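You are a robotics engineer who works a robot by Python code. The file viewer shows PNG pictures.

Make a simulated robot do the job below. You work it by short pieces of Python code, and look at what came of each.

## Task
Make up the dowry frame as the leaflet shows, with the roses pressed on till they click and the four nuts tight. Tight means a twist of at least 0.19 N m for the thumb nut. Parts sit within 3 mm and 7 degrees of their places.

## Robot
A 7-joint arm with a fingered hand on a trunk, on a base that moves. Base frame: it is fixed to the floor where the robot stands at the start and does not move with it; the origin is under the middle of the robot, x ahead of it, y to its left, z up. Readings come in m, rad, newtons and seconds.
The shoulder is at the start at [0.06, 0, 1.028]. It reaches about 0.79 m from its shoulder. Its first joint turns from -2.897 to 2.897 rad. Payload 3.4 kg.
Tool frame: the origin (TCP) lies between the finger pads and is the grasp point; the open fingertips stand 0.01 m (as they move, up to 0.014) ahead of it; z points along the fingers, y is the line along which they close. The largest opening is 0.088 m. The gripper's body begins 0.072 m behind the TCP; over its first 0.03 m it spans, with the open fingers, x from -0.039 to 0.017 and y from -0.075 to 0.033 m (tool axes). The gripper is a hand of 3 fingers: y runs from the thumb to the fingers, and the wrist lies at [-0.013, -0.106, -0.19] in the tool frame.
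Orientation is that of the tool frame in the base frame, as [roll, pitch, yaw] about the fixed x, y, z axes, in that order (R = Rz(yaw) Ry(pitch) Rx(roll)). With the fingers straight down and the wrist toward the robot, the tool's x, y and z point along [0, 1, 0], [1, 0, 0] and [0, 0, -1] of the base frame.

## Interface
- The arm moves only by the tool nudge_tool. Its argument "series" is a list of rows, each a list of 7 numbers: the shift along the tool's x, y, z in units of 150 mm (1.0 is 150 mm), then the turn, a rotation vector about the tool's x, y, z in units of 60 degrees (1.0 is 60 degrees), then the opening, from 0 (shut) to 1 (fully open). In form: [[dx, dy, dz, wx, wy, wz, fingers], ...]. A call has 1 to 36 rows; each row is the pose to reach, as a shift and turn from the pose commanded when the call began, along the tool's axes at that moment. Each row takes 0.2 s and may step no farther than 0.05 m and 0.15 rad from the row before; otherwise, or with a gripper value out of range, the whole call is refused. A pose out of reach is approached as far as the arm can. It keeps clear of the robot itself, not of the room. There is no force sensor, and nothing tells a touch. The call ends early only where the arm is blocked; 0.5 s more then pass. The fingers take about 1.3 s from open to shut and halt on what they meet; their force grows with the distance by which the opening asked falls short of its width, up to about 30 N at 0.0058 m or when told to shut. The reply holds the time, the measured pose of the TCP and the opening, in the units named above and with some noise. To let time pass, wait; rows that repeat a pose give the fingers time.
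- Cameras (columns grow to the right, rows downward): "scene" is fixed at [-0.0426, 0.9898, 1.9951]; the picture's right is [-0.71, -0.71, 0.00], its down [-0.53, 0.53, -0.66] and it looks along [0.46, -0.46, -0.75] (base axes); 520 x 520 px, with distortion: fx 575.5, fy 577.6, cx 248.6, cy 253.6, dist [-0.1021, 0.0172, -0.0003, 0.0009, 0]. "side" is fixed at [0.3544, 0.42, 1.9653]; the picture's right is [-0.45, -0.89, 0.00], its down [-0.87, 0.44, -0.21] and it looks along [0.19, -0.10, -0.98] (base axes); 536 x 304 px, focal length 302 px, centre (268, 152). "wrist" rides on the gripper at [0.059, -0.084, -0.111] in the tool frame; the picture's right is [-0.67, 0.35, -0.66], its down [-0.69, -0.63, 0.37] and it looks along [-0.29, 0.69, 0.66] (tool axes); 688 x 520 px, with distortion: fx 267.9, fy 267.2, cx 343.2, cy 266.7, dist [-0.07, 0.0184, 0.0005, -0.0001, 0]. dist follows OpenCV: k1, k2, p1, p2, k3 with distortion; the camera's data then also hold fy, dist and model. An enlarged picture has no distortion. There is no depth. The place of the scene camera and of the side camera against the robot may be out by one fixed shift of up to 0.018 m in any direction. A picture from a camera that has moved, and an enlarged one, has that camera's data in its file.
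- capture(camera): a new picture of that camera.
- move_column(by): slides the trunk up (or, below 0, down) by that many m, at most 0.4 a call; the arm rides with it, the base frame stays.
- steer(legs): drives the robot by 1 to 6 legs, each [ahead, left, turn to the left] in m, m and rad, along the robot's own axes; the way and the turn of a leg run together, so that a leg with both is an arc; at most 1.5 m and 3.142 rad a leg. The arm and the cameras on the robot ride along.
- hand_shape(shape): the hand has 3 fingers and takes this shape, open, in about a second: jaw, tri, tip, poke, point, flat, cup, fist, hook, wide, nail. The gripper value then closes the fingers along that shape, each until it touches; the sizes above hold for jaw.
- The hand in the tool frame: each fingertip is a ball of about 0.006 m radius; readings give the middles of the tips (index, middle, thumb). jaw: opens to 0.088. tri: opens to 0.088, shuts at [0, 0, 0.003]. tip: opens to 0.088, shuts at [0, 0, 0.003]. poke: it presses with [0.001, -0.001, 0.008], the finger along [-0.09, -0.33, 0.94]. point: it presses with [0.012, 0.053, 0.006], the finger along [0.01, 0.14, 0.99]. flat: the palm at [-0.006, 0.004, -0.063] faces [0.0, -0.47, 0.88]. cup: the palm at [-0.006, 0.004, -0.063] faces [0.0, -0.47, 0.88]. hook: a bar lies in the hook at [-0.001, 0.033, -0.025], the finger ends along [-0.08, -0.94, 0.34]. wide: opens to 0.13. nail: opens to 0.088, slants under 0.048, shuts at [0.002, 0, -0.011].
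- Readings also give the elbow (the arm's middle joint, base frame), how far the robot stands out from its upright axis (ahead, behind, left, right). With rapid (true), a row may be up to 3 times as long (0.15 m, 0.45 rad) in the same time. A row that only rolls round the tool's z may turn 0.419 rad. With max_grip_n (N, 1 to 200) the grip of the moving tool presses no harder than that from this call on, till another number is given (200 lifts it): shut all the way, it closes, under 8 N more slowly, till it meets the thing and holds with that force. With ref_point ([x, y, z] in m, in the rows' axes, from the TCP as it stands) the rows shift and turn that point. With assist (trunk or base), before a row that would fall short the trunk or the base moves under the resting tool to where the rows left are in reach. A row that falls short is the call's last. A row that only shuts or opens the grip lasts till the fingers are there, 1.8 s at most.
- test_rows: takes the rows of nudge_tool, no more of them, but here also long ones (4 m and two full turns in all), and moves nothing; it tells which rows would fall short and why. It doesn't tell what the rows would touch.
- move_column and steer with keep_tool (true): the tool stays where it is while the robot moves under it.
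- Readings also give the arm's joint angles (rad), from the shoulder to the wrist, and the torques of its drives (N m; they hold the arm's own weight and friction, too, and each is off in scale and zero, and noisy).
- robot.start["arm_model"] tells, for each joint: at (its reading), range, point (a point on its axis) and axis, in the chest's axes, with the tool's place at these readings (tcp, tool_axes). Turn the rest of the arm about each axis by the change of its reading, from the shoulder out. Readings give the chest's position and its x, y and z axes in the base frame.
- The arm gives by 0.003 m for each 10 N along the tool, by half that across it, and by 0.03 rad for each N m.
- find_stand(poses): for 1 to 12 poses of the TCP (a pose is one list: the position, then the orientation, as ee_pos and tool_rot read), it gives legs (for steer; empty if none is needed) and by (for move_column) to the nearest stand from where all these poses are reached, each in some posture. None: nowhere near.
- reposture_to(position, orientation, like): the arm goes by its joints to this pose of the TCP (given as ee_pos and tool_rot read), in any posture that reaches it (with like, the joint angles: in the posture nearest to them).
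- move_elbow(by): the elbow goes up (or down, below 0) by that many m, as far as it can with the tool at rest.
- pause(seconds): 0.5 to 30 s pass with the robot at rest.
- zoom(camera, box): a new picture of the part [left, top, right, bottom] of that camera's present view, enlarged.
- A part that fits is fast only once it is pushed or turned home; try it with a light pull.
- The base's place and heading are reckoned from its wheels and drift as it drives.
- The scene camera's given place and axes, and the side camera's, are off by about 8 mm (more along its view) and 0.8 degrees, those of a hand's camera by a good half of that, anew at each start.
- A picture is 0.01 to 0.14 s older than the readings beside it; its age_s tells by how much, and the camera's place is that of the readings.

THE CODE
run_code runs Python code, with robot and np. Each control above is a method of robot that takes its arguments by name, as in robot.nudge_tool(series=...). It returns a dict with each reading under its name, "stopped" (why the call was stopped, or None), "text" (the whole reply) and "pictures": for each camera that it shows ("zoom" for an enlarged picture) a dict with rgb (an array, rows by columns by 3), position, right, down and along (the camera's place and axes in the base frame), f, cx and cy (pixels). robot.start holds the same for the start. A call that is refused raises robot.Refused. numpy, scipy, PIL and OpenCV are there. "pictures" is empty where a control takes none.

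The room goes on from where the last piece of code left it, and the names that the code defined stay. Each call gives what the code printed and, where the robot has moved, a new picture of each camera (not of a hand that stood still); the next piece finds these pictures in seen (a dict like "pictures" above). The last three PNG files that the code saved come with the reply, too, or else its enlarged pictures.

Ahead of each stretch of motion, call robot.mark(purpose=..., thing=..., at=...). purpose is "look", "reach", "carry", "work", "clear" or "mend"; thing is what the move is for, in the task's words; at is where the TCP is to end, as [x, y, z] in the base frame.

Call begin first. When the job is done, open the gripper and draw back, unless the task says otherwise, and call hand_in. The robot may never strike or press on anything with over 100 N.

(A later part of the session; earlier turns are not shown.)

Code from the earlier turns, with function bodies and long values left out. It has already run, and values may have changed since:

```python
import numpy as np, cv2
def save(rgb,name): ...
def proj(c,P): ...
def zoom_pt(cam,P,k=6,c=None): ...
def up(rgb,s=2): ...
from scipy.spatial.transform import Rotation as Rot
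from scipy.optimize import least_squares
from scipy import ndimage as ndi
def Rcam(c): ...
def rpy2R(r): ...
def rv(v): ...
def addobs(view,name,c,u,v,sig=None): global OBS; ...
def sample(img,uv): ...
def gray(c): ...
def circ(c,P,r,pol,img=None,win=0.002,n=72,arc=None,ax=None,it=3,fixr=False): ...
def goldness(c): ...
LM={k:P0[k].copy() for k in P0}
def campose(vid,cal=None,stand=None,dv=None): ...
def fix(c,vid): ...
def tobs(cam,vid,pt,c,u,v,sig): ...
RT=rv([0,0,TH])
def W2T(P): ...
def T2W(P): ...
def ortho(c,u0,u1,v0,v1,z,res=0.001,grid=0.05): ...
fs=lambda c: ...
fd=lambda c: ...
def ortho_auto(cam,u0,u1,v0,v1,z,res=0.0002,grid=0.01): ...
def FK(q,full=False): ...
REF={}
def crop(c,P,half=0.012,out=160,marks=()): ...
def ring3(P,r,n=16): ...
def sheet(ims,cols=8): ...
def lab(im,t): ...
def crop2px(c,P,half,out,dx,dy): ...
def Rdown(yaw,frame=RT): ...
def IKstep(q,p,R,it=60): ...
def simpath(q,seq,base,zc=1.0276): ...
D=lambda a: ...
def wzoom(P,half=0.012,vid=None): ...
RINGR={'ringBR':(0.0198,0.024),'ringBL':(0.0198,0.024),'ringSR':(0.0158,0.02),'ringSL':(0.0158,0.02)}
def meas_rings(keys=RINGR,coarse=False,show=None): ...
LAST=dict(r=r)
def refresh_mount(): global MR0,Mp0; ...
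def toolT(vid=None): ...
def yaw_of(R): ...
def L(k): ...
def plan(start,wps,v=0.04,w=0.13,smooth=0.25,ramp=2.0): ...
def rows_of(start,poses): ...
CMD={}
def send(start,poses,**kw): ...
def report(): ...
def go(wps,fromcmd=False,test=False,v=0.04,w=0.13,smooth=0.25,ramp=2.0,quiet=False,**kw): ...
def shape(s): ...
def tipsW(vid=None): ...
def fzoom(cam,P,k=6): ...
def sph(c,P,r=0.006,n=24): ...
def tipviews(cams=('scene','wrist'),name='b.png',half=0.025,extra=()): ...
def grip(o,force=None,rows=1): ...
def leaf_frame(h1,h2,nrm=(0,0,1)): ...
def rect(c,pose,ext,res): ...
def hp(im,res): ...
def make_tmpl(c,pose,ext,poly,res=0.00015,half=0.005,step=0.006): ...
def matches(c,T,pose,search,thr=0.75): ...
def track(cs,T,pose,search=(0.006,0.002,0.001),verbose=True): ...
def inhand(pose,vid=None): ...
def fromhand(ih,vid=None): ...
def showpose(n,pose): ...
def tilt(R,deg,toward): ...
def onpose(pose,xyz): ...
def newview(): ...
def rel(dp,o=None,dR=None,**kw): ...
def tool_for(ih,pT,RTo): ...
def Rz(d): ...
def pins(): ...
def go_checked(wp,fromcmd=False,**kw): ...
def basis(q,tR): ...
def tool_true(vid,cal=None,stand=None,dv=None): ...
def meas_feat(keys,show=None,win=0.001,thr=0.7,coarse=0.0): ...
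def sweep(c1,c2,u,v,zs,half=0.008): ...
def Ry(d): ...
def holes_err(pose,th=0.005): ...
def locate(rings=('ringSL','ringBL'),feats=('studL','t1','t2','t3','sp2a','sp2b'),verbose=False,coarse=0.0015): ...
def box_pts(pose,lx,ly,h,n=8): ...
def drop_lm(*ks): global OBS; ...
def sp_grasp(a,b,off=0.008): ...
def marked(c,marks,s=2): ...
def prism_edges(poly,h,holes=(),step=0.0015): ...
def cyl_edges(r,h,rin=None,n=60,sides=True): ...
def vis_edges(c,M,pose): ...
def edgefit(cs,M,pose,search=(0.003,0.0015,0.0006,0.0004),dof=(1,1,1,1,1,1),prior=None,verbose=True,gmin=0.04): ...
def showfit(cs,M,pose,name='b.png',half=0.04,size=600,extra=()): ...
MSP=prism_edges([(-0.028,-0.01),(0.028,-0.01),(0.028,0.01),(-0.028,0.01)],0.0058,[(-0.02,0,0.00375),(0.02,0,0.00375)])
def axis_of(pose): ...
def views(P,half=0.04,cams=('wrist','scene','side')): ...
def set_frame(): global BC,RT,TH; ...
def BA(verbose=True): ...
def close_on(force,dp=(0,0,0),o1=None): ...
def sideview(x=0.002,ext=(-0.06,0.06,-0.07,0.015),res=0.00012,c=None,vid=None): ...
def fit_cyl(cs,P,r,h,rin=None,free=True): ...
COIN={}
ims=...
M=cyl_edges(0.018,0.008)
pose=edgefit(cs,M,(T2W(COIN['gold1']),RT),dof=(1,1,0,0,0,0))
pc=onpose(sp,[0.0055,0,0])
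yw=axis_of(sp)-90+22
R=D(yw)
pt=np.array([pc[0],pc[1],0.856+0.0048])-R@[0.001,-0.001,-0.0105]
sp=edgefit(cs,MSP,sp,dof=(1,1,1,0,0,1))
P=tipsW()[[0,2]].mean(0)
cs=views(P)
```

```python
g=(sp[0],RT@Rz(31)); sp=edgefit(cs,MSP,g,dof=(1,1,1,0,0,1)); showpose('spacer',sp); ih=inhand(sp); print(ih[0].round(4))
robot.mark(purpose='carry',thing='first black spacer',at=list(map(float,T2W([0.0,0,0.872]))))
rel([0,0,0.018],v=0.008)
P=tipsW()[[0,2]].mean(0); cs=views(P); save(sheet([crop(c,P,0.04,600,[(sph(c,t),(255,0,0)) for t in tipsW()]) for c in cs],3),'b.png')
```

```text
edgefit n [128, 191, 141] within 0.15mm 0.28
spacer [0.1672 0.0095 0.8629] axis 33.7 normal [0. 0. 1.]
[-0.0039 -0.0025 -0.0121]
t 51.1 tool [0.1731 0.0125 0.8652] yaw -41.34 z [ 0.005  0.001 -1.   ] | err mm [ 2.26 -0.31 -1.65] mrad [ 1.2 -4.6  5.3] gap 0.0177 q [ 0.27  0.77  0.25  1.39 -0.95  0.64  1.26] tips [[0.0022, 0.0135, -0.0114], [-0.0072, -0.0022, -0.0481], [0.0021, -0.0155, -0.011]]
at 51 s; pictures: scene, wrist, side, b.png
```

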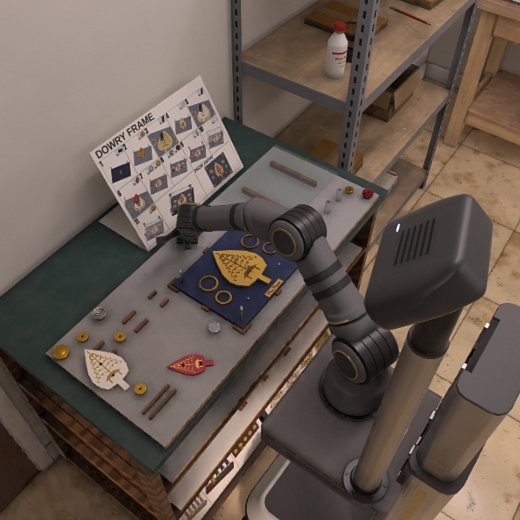

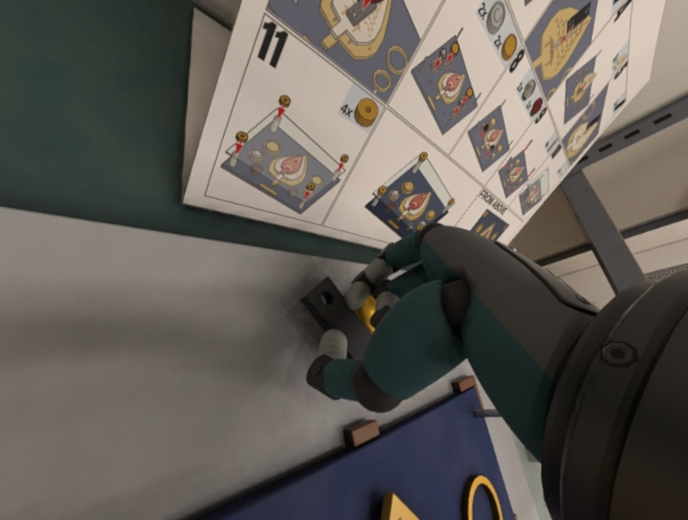

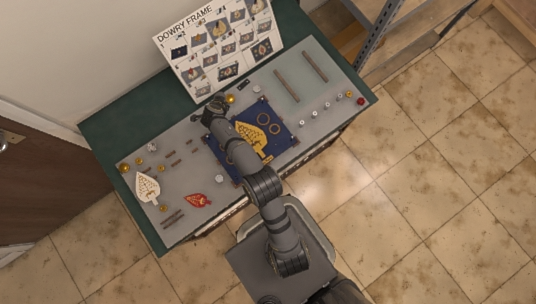

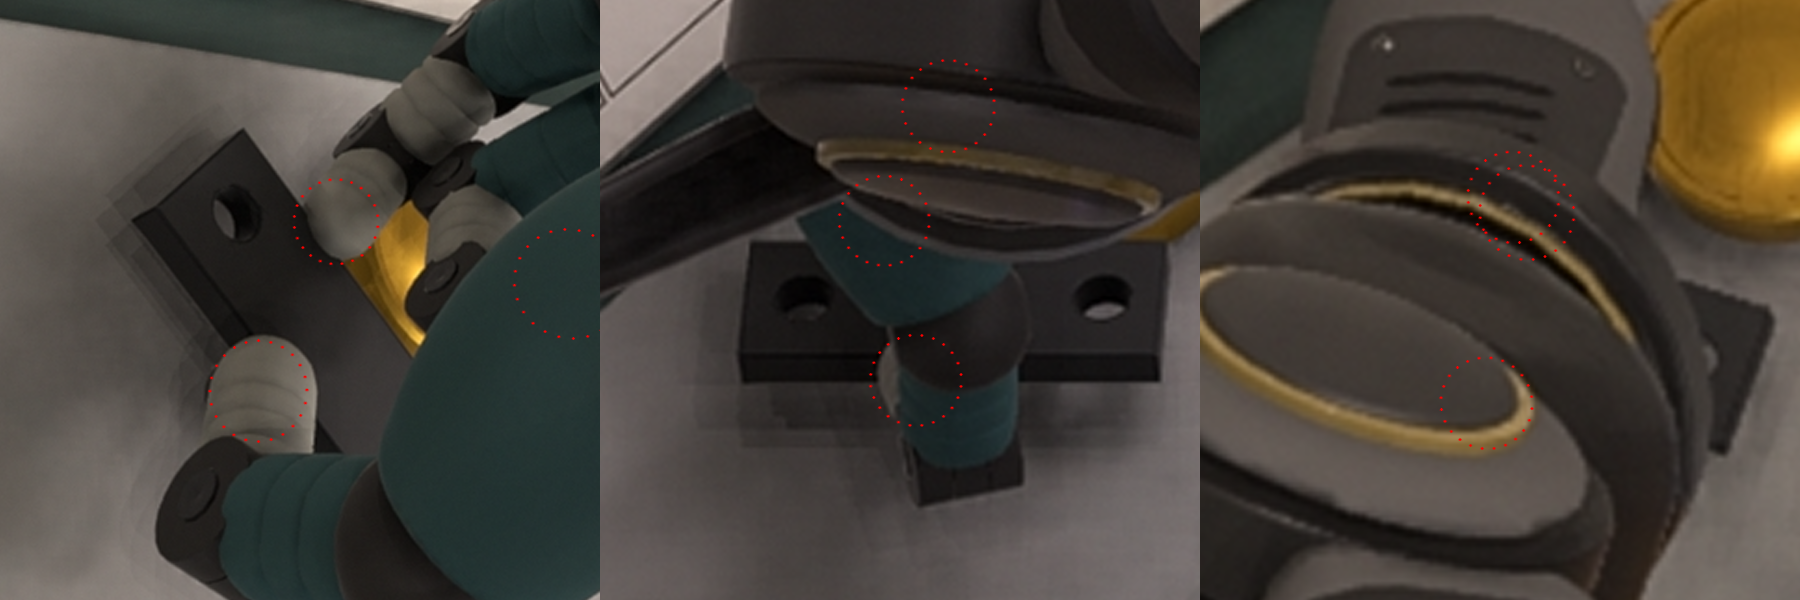

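```python
g=fromhand(ih); sp=edgefit(cs,MSP,g); showpose('spacer',sp); ih=inhand(sp); print(ih[0].round(4),Rot.from_matrix(ih[1]).as_euler('xyz',degrees=True).round(1))
pm,pa=pins(); p,R=tool_for(ih,[pm[0],pm[1],pm[2]+0.0058+0.007],Rz(pa)); p0,R0=toolT(); print(p,yaw_of(R))
go_checked([([p0[0]-0.005,p0[1],0.925],R0,None),([p[0]+0.01,p[1],0.93],R,None),(p,R,None)],v=0.03,quiet=True,smooth=0.15)
locate(rings=RINGR,feats=['pinF_top','studL','t1','t2','t3','sp2a','sp2b'],coarse=0.003)
g=fromhand(ih); cs=views(g[0]); sp=edgefit(cs,MSP,g); showpose('spacer',sp); ih=inhand(sp); print(ih[0].round(4),Rot.from_matrix(ih[1]).as_euler('xyz',degrees=True).round(1)); showfit(cs,MSP,sp); holes_err(sp,0.0058);
```

```text
edgefit n [120, 189, 122] within 0.15mm 0.43
spacer [0.1685 0.0104 0.8764] axis 34.49 normal [0.02  0.028 0.999]
[-0.0046 -0.002  -0.0113] [179.5  -2.1  14.2]
[ 3.02380953e-03 -6.54703086e-04  9.02885200e-01] -75.93336348956826
t 53.5 tool [ 3.00e-04 -1.00e-04  9.05e-01] yaw -75.81 z [ 0.041  0.015 -0.999] | err mm [-2.76  0.52  2.15] mrad [ 5.6 -3.8  2.2] gap 0.0163 q [ 0.19  0.25  0.13  2.04 -0.92  0.82  1.89] tips [[0.0012, 0.0123, -0.0109], [-0.0072, -0.0022, -0.0481], [0.0016, -0.0151, -0.0118]]
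edgefit n [67, 117, 132] within 0.15mm 0.25
spacer [-0.0038  0.0018  0.9188] axis 3.01 normal [-0.071  0.021  0.997]
[-0.0029 -0.0029 -0.0139] [177.8   1.6  11.1]
hole bottom - pin top, mm: near [-1.01  0.44 10.44] far [-1.26  2.61 13.31]
at 54 s; pictures: scene, wrist, side, a.png, b.png
```

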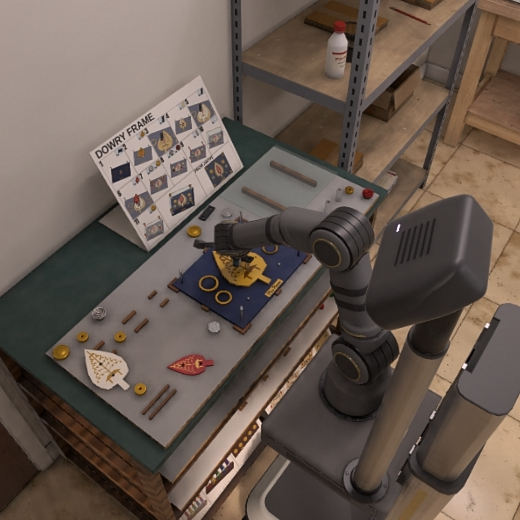

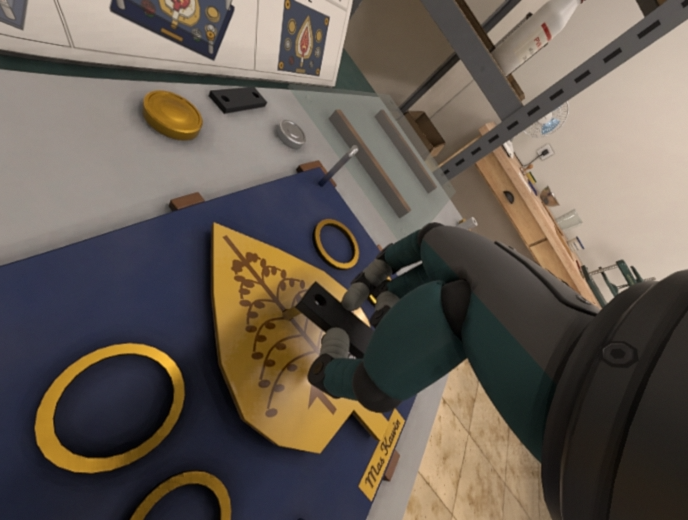

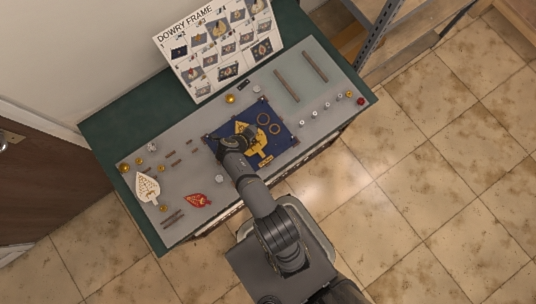

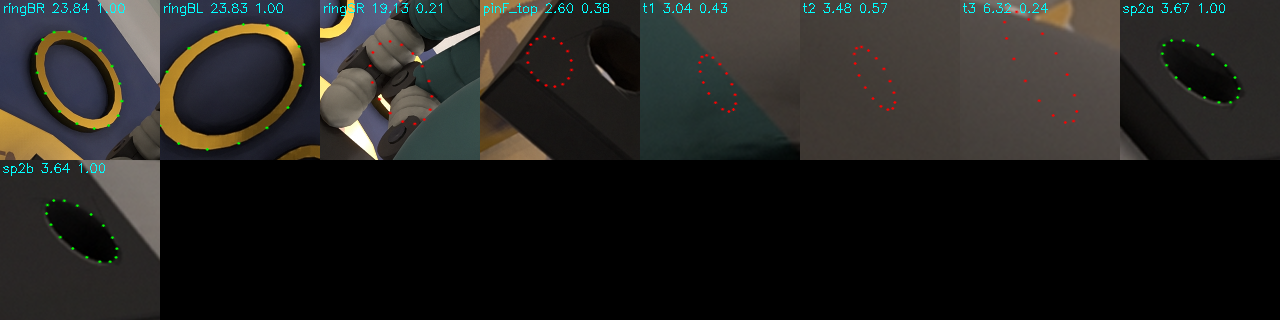

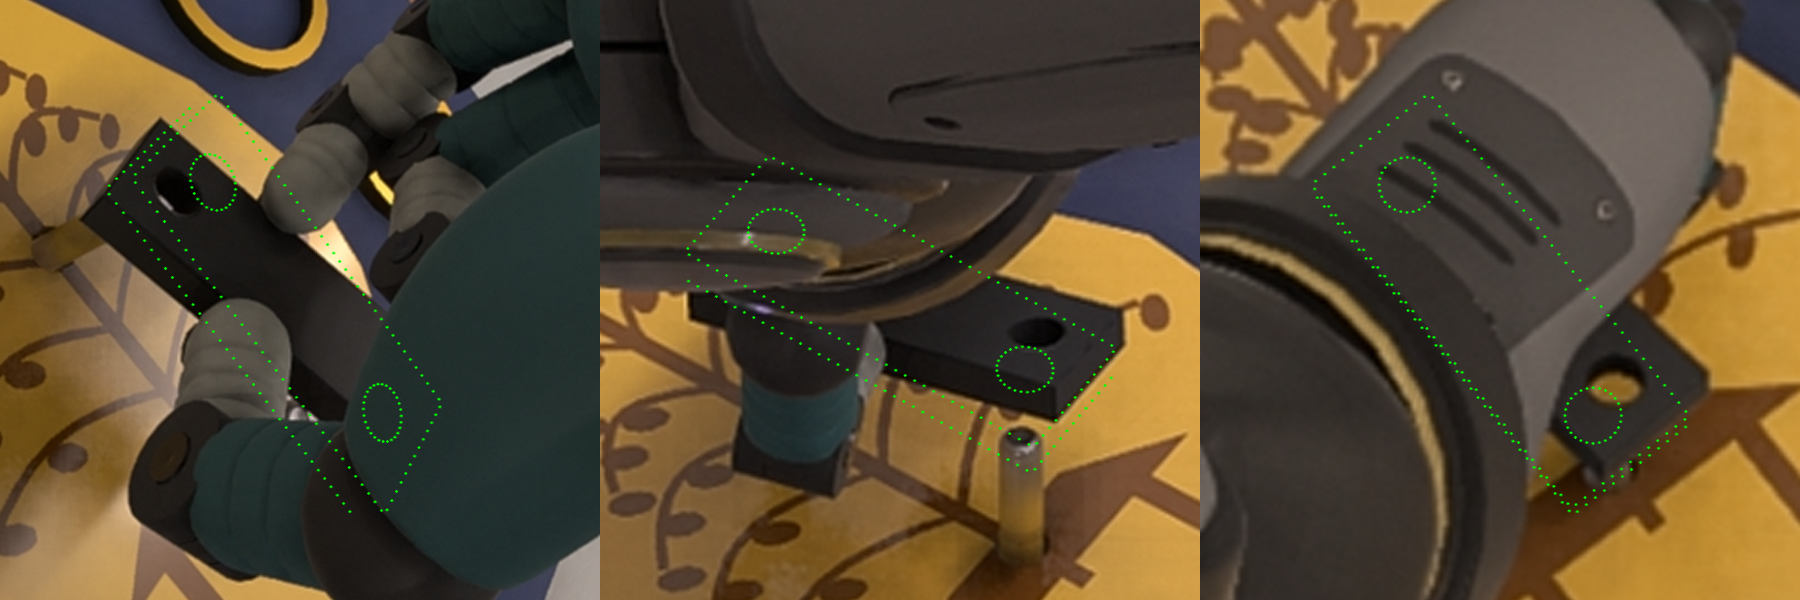

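```python
def edgescore(cs,M,pose):
    tot=[]
    for c in cs:
        if c is None: continue
        if '_g' not in c:
            im=ndi.gaussian_filter(np.log(c['rgb'].astype(float)+10),(1,1,0)); c['_g']=(np.gradient(im,axis=1),np.gradient(im,axis=0))
        Po,To=vis_edges(c,M,pose); P=pose[0]+Po@pose[1].T; uv=proj(c,P); tt=proj(c,P+1e-4*To@pose[1].T)-uv; tt/=np.linalg.norm(tt,axis=1)[:,None]+1e-12
        gx=np.stack([sample(c['_g'][0][...,k],uv) for k in range(3)],1); gy=np.stack([sample(c['_g'][1][...,k],uv) for k in range(3)],1)
        gn=np.linalg.norm(gx*tt[:,1:2]-gy*tt[:,0:1],axis=1); gt=np.linalg.norm(gx*tt[:,0:1]+gy*tt[:,1:2],axis=1)
        tot.append(np.mean(np.clip((gn-2*gt)/0.05,0,1)))
    return np.round(tot,2)
def multifit(cs,M,poses,**kw):
    out=[edgefit(cs,M,g,verbose=False,**kw) for g in poses]; sc=[edgescore(cs,M,o) for o in out]; i=int(np.argmax([s.sum() for s in sc])); print('scores',sc[i],'of',[round(s.sum(),2) for s in sc]); return out[i]
gs=[(g[0],rv([0,0,np.radians(a)])@g[1]) for a in(8,12,15,18)]
sp=multifit(cs,MSP,gs); showpose('spacer',sp); ih=inhand(sp); print(ih[0].round(4),Rot.from_matrix(ih[1]).as_euler('xyz',degrees=True).round(1)); showfit(cs,MSP,sp); holes_err(sp,0.0058);
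```

```text
scores [0.38 0.28 0.42] of [np.float64(0.94), np.float64(1.08), np.float64(1.01), np.float64(0.88)]
spacer [-3.200e-03 -7.000e-04  9.125e-01] axis 10.46 normal [0.115 0.128 0.985]
[-0.0032 -0.0003 -0.0076] [173.5 -10.4   3.8]
hole bottom - pin top, mm: near [-0.98 -5.23  8.35] far [-2.11  2.03  2.93]
at 54 s; pictures: b.png
```

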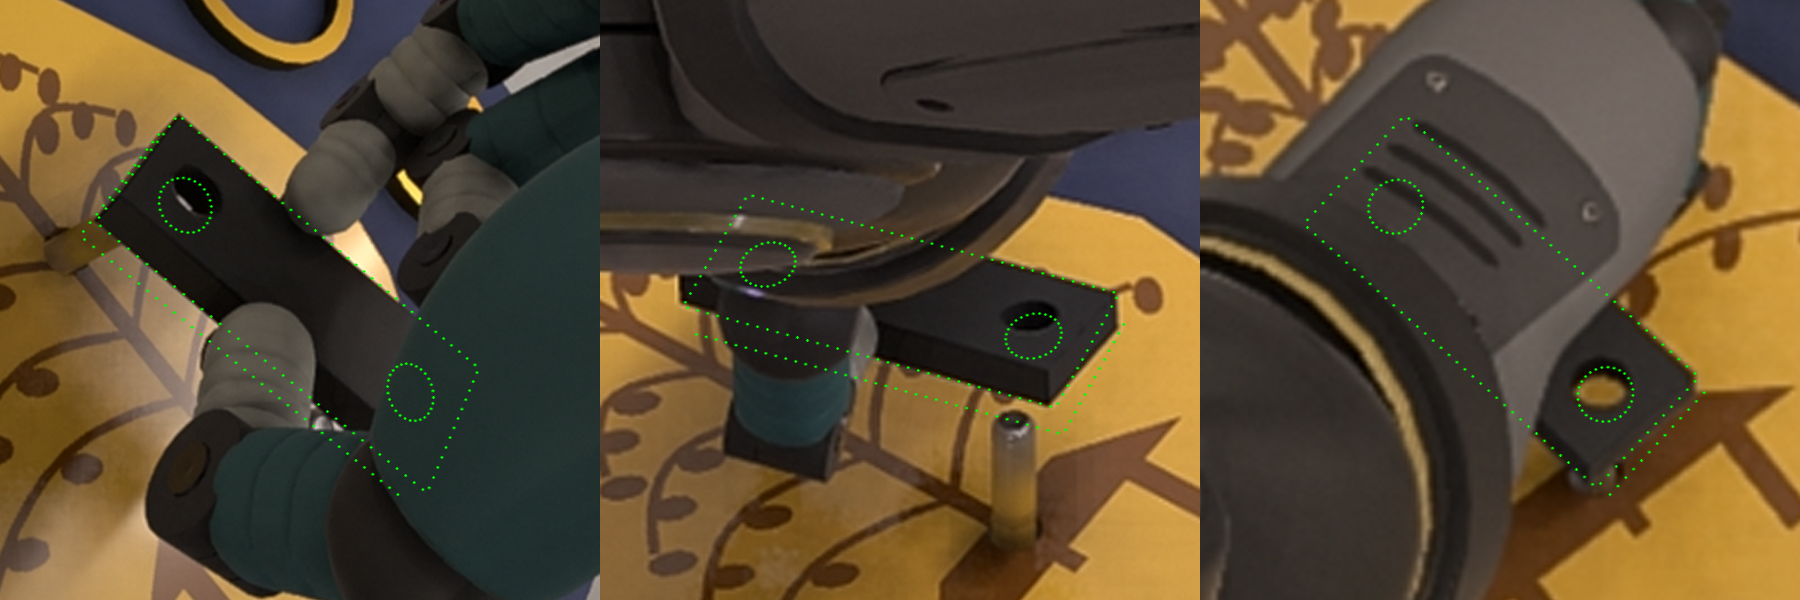

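```python
def pnp(items,pose):
    "items: (camera, pixel, object point)"
    p0,R0=pose
    f=least_squares(lambda x:np.concatenate([(proj(c,p0+x[:3]+rv(x[3:])@R0@np.array(P,float))[0]-uv)*((p0-c['position'])@c['along'])/c['f'] for c,uv,P in items]),np.zeros(6),x_scale=[1e-3]*3+[1e-2]*3)
    print('pnp err mm',(np.abs(f.fun).max()*1000).round(2)); return p0+f.x[:3],rv(f.x[3:])@R0
def pick(i,x,y,P,half=0.04,size=600): return crop2px(cs[i],P,half,size,x%size-size/2,y%size-size/2)
P=sp[0].copy()
it=[(0,179,116,(0.028,-0.01,0)),(0,97,216,(0.028,0.01,-0.0058)),(0,197,197,(0.02,0,0)),(1,1029,315,(-0.02,0,0)),(1,1115,294,(-0.028,-0.01,0)),(1,1049,371,(-0.028,0.01,0)),(1,1052,405,(-0.028,0.01,-0.0058)),(1,682,304,(0.028,0.01,-0.0058)),(2,1603,388,(-0.02,0,0)),(2,1694,377,(-0.028,-0.01,0))]
g=pnp([(cs[i],pick(i,x,y,P),Q) for i,x,y,Q in it],sp); showpose('seed',g)
sp=edgefit(cs,MSP,g,search=(0.001,0.0006,0.0004)); print(edgescore(cs,MSP,sp)); showpose('spacer',sp); ih=inhand(sp); print(ih[0].round(4),Rot.from_matrix(ih[1]).as_euler('xyz',degrees=True).round(1)); showfit(cs,MSP,sp); holes_err(sp,0.0058);
```

```text
pnp err mm 0.72
seed [-2.700e-03 -9.000e-04  9.159e-01] axis 9.52 normal [ 0.185 -0.205  0.961]
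edgefit n [115, 167, 137] within 0.15mm 0.41
[0.53 0.57 0.44]
spacer [-0.0025 -0.0014  0.9152] axis 9.06 normal [ 0.193 -0.216  0.957]
[-0.0025  0.0005 -0.0103] [-166.4  -11.7    5.2]
hole bottom - pin top, mm: near [-0.72 -3.4  11.71] far [-1.83  2.88  5.34]
at 54 s; pictures: b.png
```

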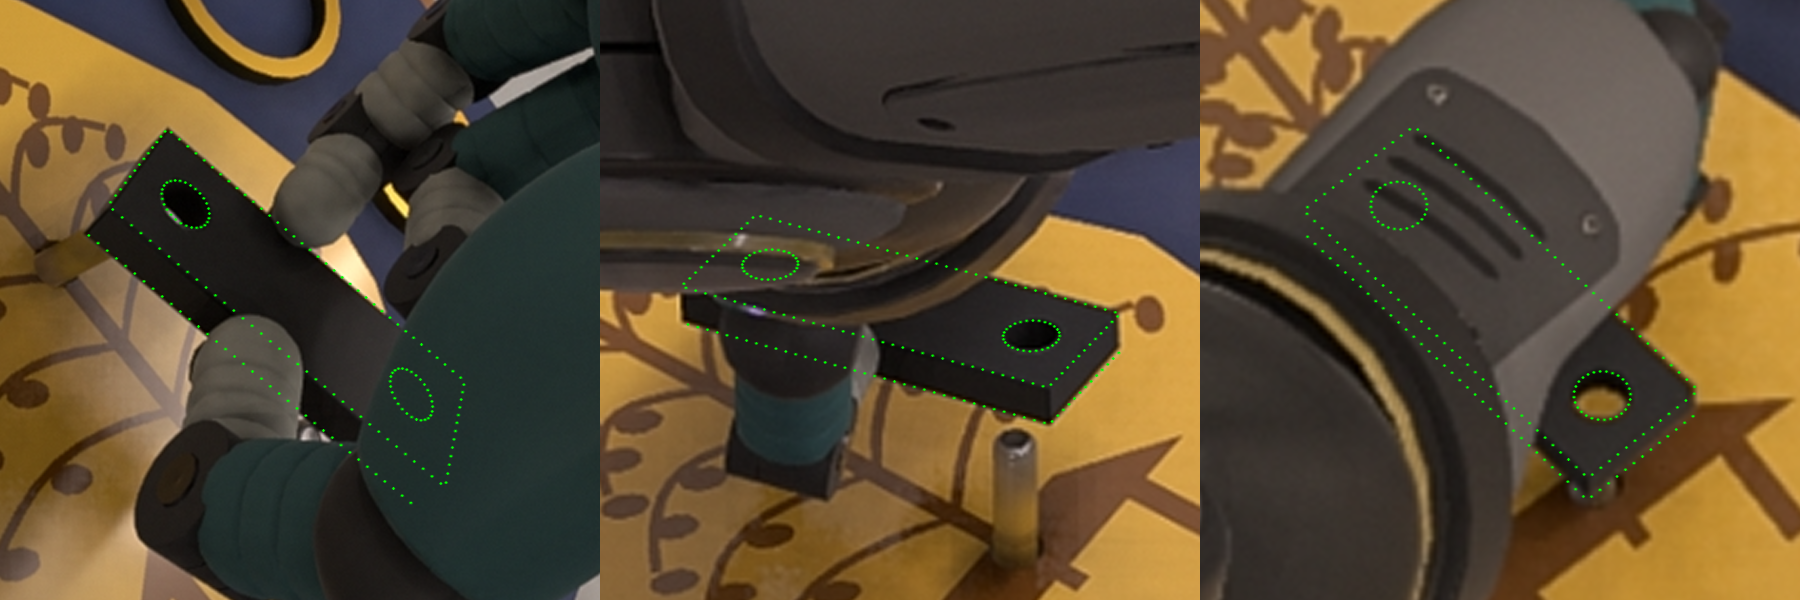

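```python
pm,pa=pins(); p,R=tool_for(ih,[pm[0],pm[1],pm[2]+0.0058+0.0025],Rz(pa)); print(p,yaw_of(R),R[:,2])
go_checked([(p,R,None)],v=0.03,w=0.14,ramp=1.2,quiet=True)
locate(rings=RINGR,feats=['studL','t1','t2','t3','sp2a','sp2b'],coarse=0.003)
g=fromhand(ih); cs=views(g[0]); sp=multifit(cs,MSP,[(g[0],g[1]@rv(np.radians([a,b,c]))) for a,b,c in((0,0,0),(6,0,0),(0,6,0),(0,0,4),(6,5,3))]); showpose('spacer',sp); ih=inhand(sp); print(ih[0].round(4),Rot.from_matrix(ih[1]).as_euler('xyz',degrees=True).round(1)); showfit(cs,MSP,sp); holes_err(sp,0.0058);
```

```text
[ 0.00219485 -0.00143812  0.89994622] -84.80784196579404 [ 0.20282909 -0.23077618 -0.95163161]
t 54.7 tool [ 0.003  -0.0012  0.8997] yaw -84.81 z [ 0.201 -0.232 -0.952] | err mm [ 0.85  0.23 -0.29] mrad [-1.1  1.9 -0.5] gap 0.0166 q [ 0.07  0.32  0.14  2.12 -1.27  1.    2.48] tips [[0.0012, 0.0123, -0.0109], [-0.0072, -0.0022, -0.0481], [0.0016, -0.0151, -0.0118]]
scores [0.52 0.01 0.28] of [np.float64(0.81), np.float64(0.81), np.float64(0.81), np.float64(0.81), np.float64(0.81)]
spacer [-1.100e-03  9.000e-04  9.096e-01] axis 0.73 normal [ 0.007 -0.009  1.   ]
[-0.0021  0.0001 -0.0107] [-165.6  -11.8    4.3]
hole bottom - pin top, mm: near [1.16 0.55 2.69] far [1.07 1.13 2.52]
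at 55 s; pictures: scene, wrist, side, a.png, b.png
```

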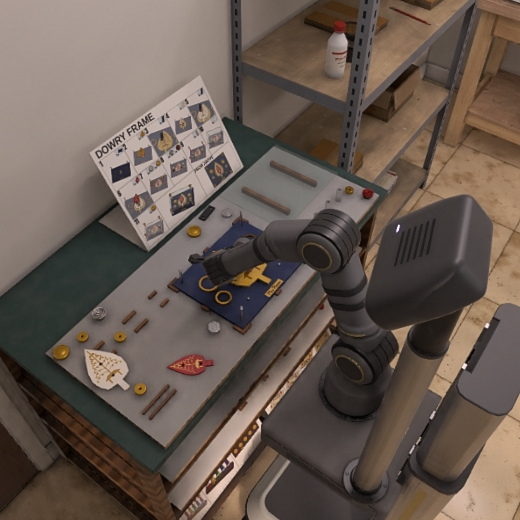

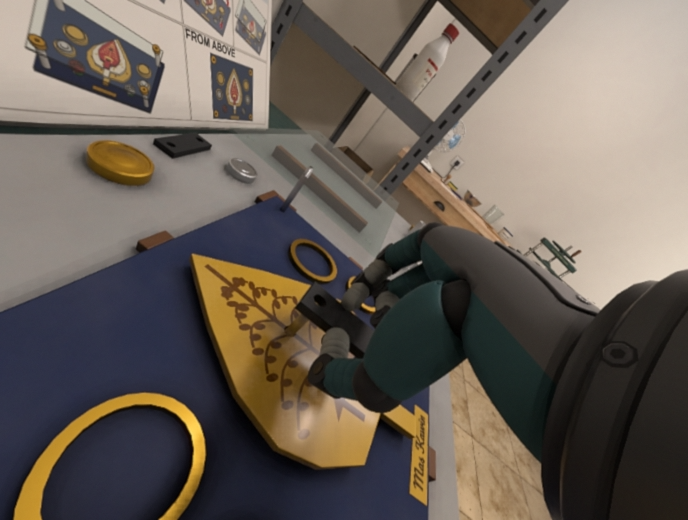

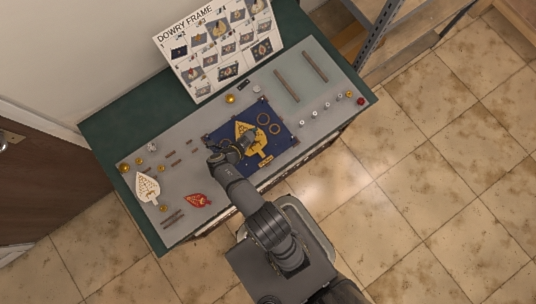

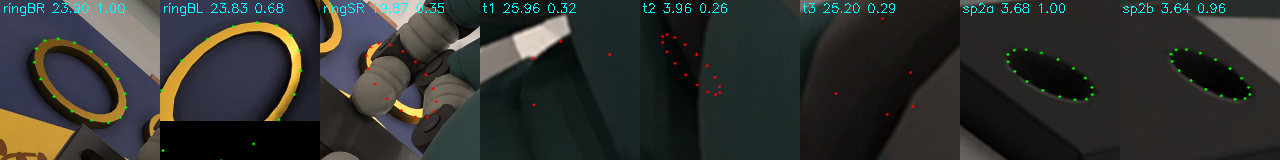

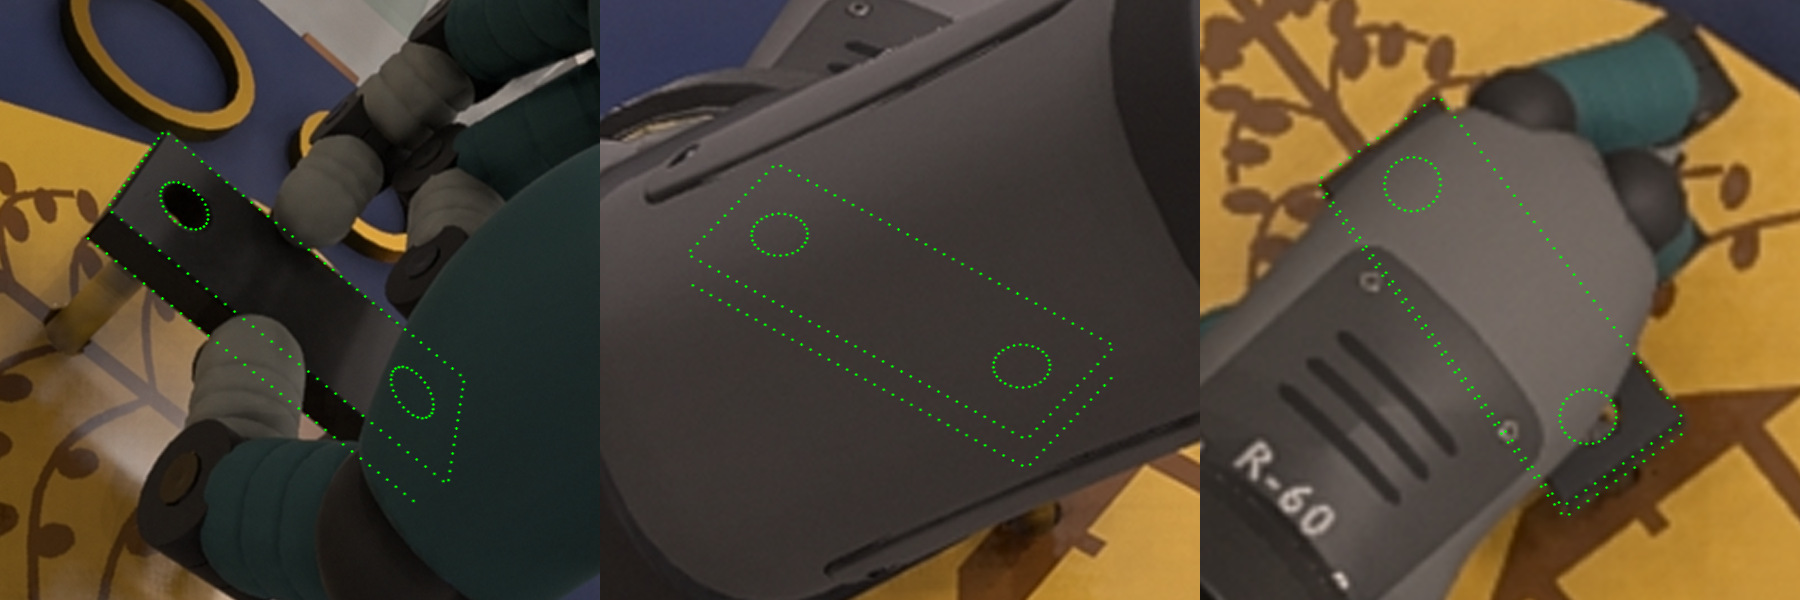

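```python
def insert(dxy,depth,first=0.0015,v=0.007):
    p=CMD['p']+np.r_[dxy,0]
    return go([(p-[0,0,first],CMD['R'],None),(p-[0,0,depth],CMD['R'],None)],fromcmd=True,v=v,quiet=True,smooth=0.03,ramp=2.5)
insert([-0.0011,-0.0008],0.024)
locate(rings=RINGR,feats=['studL','pinF_top','sp2a','sp2b'],coarse=0.002)
g=fromhand(ih); cs=views(g[0]); sp=multifit(cs,MSP,[(g[0],g[1]@rv(np.radians([a,b,c]))) for a,b,c in((0,0,0),(6,0,0),(0,6,0),(0,-6,0))]); showpose('spacer',sp); showfit(cs,MSP,sp); holes_err(sp,0.0058);
```

```text
t 56.2 tool [ 0.0017 -0.0027  0.876 ] yaw -84.77 z [ 0.2   -0.232 -0.952] | err mm [ 0.64 -0.44  0.02] mrad [-1.2  2.9 -0.1] gap 0.0159 q [ 0.06  0.38  0.13  2.13 -1.33  0.98  2.57] tips [[0.0012, 0.0123, -0.0109], [-0.0072, -0.0022, -0.0481], [0.0016, -0.0151, -0.0118]]
scores [0.47 0.06 0.29] of [np.float64(0.79), np.float64(0.77), np.float64(0.74), np.float64(0.82)]
spacer [-2.600e-03 -4.000e-04  8.856e-01] axis 0.92 normal [-0.     0.025  1.   ]
hole bottom - pin top, mm: near [ -0.27  -0.94 -21.15] far [ -0.38  -0.24 -21.  ]
at 56 s; pictures: scene, wrist, side, a.png, b.png
```

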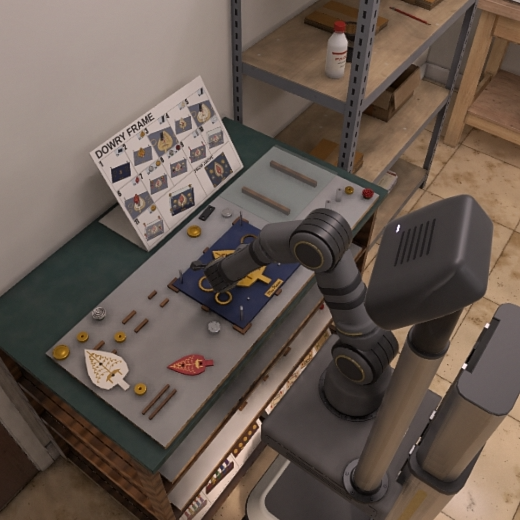

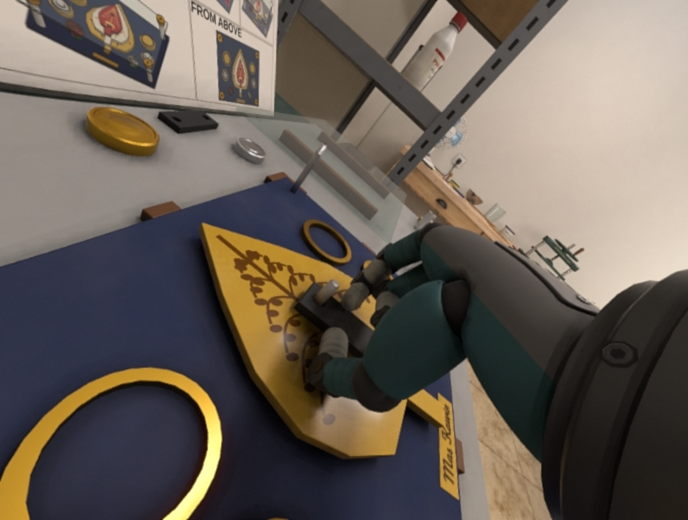

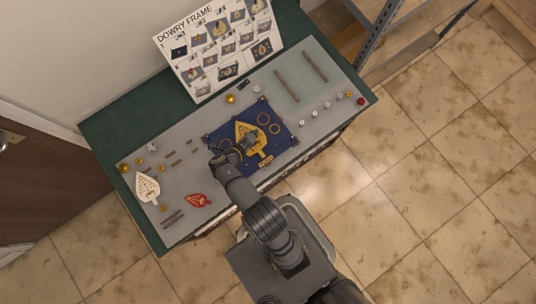

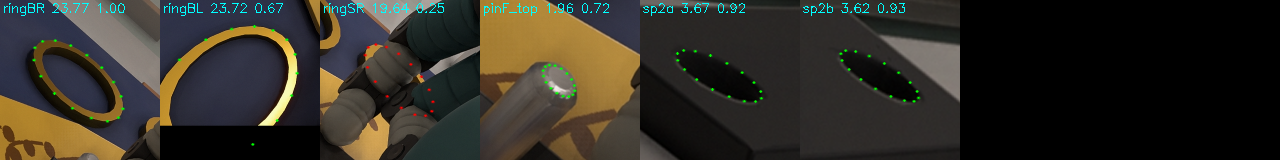

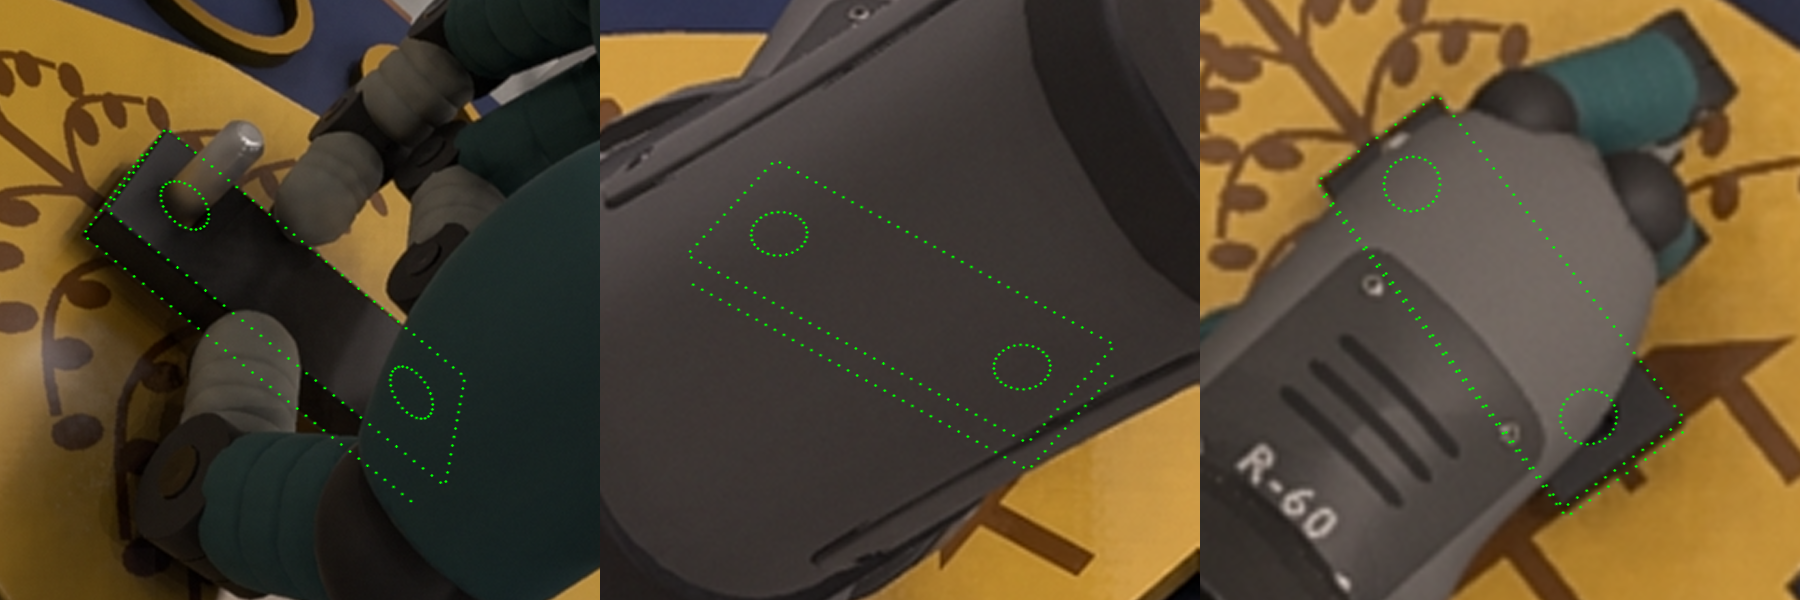

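```python
wpose0=leaf_frame(LM['wl_h1'],LM['wl_h2']); showpose('white',wpose0)
def polyof(half): return half+[(x,-y) for x,y in half[-2::-1]]
def gridded(im,ext,res):
    im=im.copy(); ov=im.copy()
    for g in np.arange(-30,31)*0.01:
        j=int(round((g-ext[0])/res)); i=int(round((g-ext[2])/res))
        cv2.line(ov,(j,0),(j,im.shape[0]),(0,255,255),1); cv2.line(ov,(0,i),(im.shape[1],i),(0,255,255),1)
        for m in(im,ov): cv2.putText(m,f'{g*1000:.0f}',(j+2,12),0,0.4,(0,255,255),1); cv2.putText(m,f'{g*1000:.0f}',(2,i-2),0,0.4,(0,255,255),1)
    return cv2.addWeighted(im,0.75,ov,0.25,0)
ext=(-0.08,0.09,-0.055,0.055); c1=fzoom('scene',wpose0[0]); c2=fzoom('side',wpose0[0])
save(np.vstack([gridded(rect(c,wpose0,ext,0.00016),ext,0.00016) for c in(c1,c2)]),'a.png')
rpose0=leaf_frame(LM['rl_h1'],LM['rl_h2']); showpose('red',rpose0); ext2=(-0.06,0.07,-0.04,0.04); c3=fzoom('scene',rpose0[0]); c4=fzoom('side',rpose0[0])
save(np.vstack([gridded(rect(c,rpose0,ext2,0.00013),ext2,0.00013) for c in(c3,c4)]),'b.png')
```

```text
white [0.0682 0.4047 0.8668] axis -2.63 normal [-0.136  0.006  0.991]
red [-0.0726  0.28    0.8611] axis 43.34 normal [-0. -0.  1.]
at 56 s; pictures: a.png, b.png
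```

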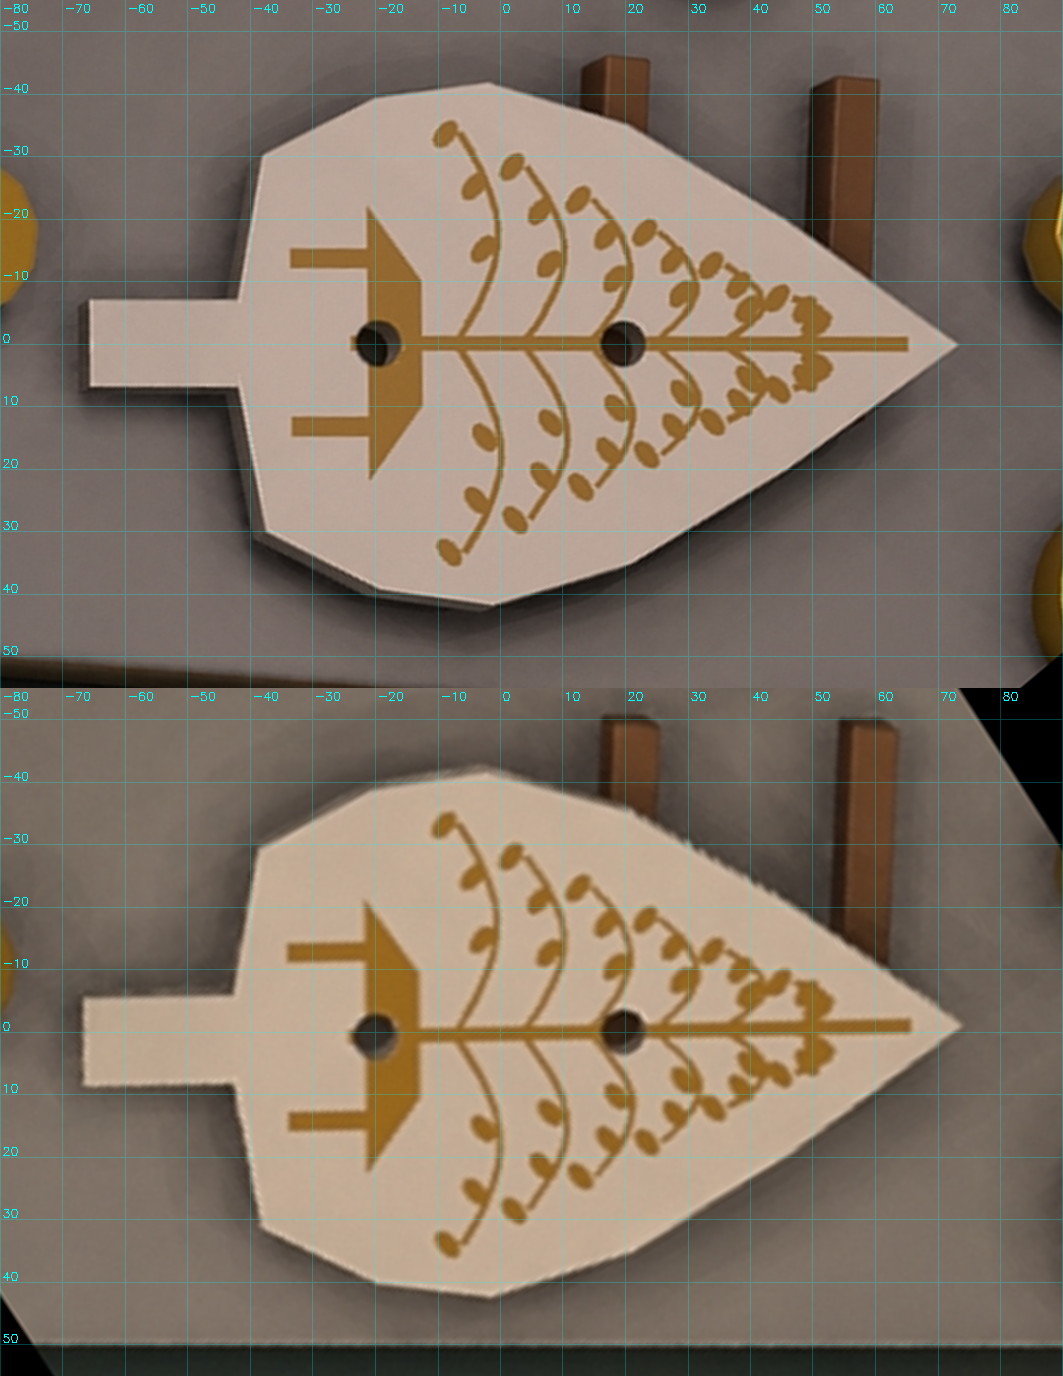

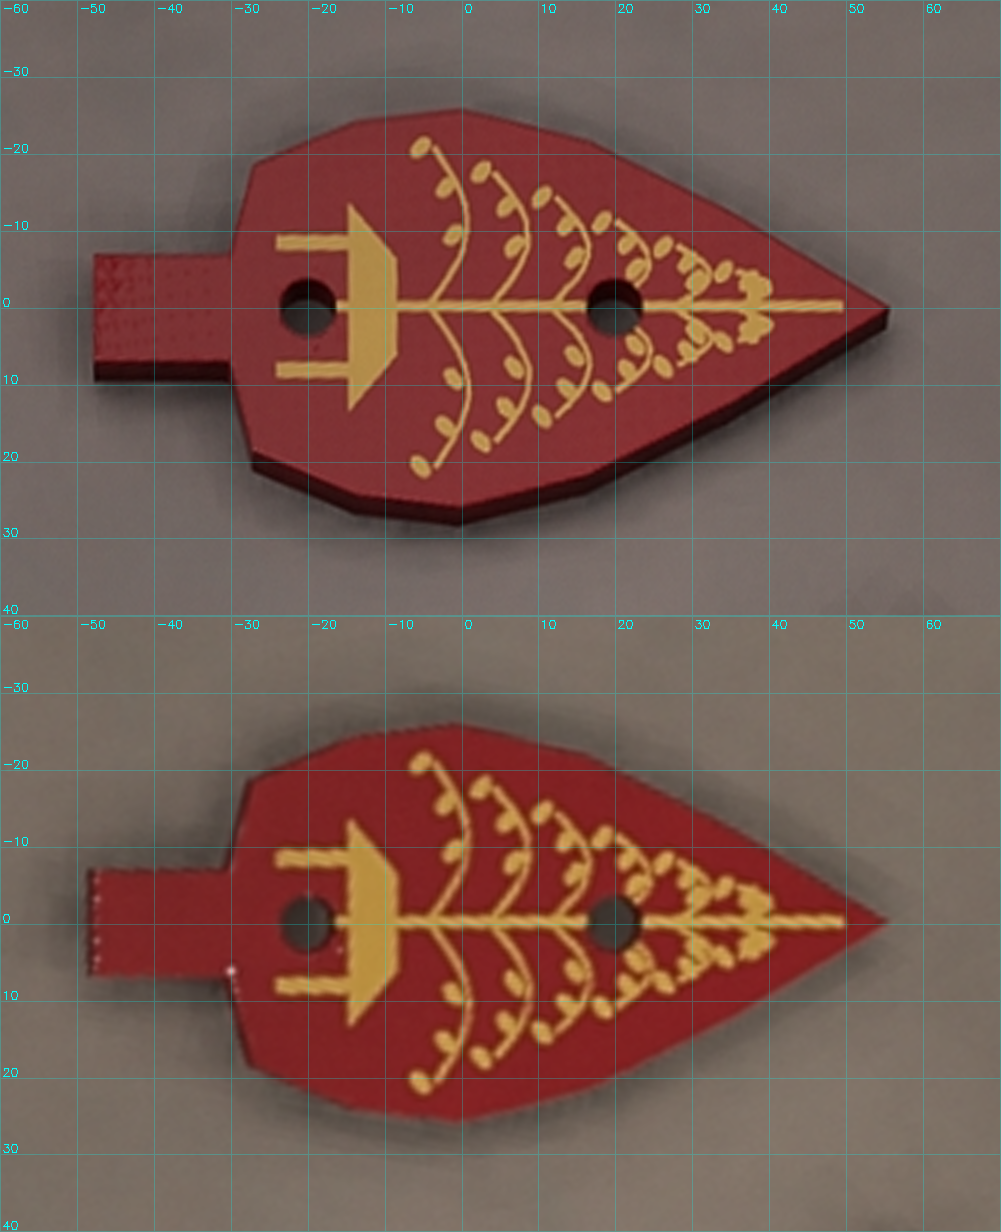

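```python
WH=[(-0.0665,0.007),(-0.0422,0.007),(-0.0383,0.0302),(-0.0202,0.0395),(-0.002,0.042),(0.0208,0.0352),(0.0465,0.02),(0.074,0)]
RH=[(-0.048,0.007),(-0.0302,0.007),(-0.0273,0.0187),(-0.014,0.0243),(-0.0005,0.0258),(0.0163,0.0218),(0.0352,0.0124),(0.0555,0)]
HOL=[(-0.02,0,0.00375),(0.02,0,0.00375)]
MW=prism_edges(polyof(WH),0.005,HOL); MRd=prism_edges(polyof(RH),0.005,HOL)
wp0=edgefit([c1,c2],MW,(wpose0[0],RT@Rz(-2.8)@Ry(-5))); showpose('white',wp0)
for i in range(3):
    TW=make_tmpl(c1,wp0,(-0.075,0.085,-0.05,0.05),polyof(WH),half=0.0045,step=0.004); A,uv=matches(c2,TW,wp0,0.002,0.6); print(len(A),np.std(uv-proj(c2,wp0[0]+A@wp0[1].T),0),np.mean(uv-proj(c2,wp0[0]+A@wp0[1].T),0)); break
print('stem end bottom',onpose(wp0,[-0.0665,0,-0.005]),'at stick',onpose(wp0,[0.017,0,-0.005]))
rp0=edgefit([c3,c4],MRd,rpose0,dof=(1,1,1,0,0,1)); showpose('red',rp0); TR=make_tmpl(c3,rp0,(-0.055,0.065,-0.034,0.034),polyof(RH),half=0.0035,step=0.003); print(len(TW['patches']),len(TR['patches']))
for nm,H in(('white',WH),('red',RH)):
    m=cv2.moments(np.array(polyof(H),np.float32)*1000); print(nm,m['m00'],m['m10']/m['m00'])
showfit([c1,c2],MW,wp0,half=0.08,size=700)
robot.mark(purpose='clear',thing='first black spacer',at=list(map(float,T2W([0.0,0.0,0.94]))))
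grip(0.33,25)
p0,R0=toolT(); go([(p0+[0,0,0.03],R0,None),([0.01,0.05,0.97],D(-60),None)],v=0.03,quiet=True,smooth=0.1); report()
g=(T2W([pm[0],pm[1],0.883]),RT); cs=views(g[0]); s1=edgefit(cs,MSP,g,dof=(1,1,1,0,0,1)); showpose('spacer 1',s1); print(edgescore(cs,MSP,s1)); showfit(cs,MSP,s1,'c.png')
```

```text
edgefit n [382, 417] within 0.15mm 0.48
white [0.0679 0.4049 0.8676] axis -3.03 normal [-0.105 -0.006  0.994]
199 [0.15828242 0.19300872] [ 0.08712746 -0.17966691]
stem end bottom [0.00239791 0.40837468 0.85568485] at stick [0.08532368 0.40399134 0.86442283]
edgefit n [296, 262] within 0.15mm 0.66
red [-0.0724  0.2798  0.8609] axis 43.28 normal [-0. -0.  1.]
199 158
white 6958.9500164032 2.248434795718919
red 3269.7601175689724 1.3472392467368701
t 57.8 tool [ 0.0019 -0.0025  0.8784] yaw -84.7 z [ 0.202 -0.232 -0.952] | err mm [ 0.84 -0.24  2.45] mrad [-1.6  1.6  1.4] gap 0.0322 q [ 0.06  0.38  0.13  2.13 -1.32  0.97  2.56] tips [[0.0003, 0.0197, -0.0108], [-0.0077, -0.0029, -0.0399], [0.0012, -0.0232, -0.0118]]
t 60.7 tool [0.0111 0.05   0.9649] yaw -59.92 z [-0.001  0.001 -1.   ] | err mm [ 1.07  0.02 -5.12] mrad [1.4 1.4 1.4] gap 0.0296 q [ 0.17  0.1   0.21  2.   -0.8   0.88  1.56] tips [[0.0003, 0.0197, -0.0108], [-0.0077, -0.0029, -0.0399], [0.0012, -0.0207, -0.0118]]
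edgefit n [96, 198, 206] within 0.15mm 0.48
spacer 1 [-0.0025 -0.001   0.8832] axis 0.17 normal [0. 0. 1.]
[0.44 0.74 0.68]
at 61 s; pictures: scene, wrist, side, b.png, c.png
```

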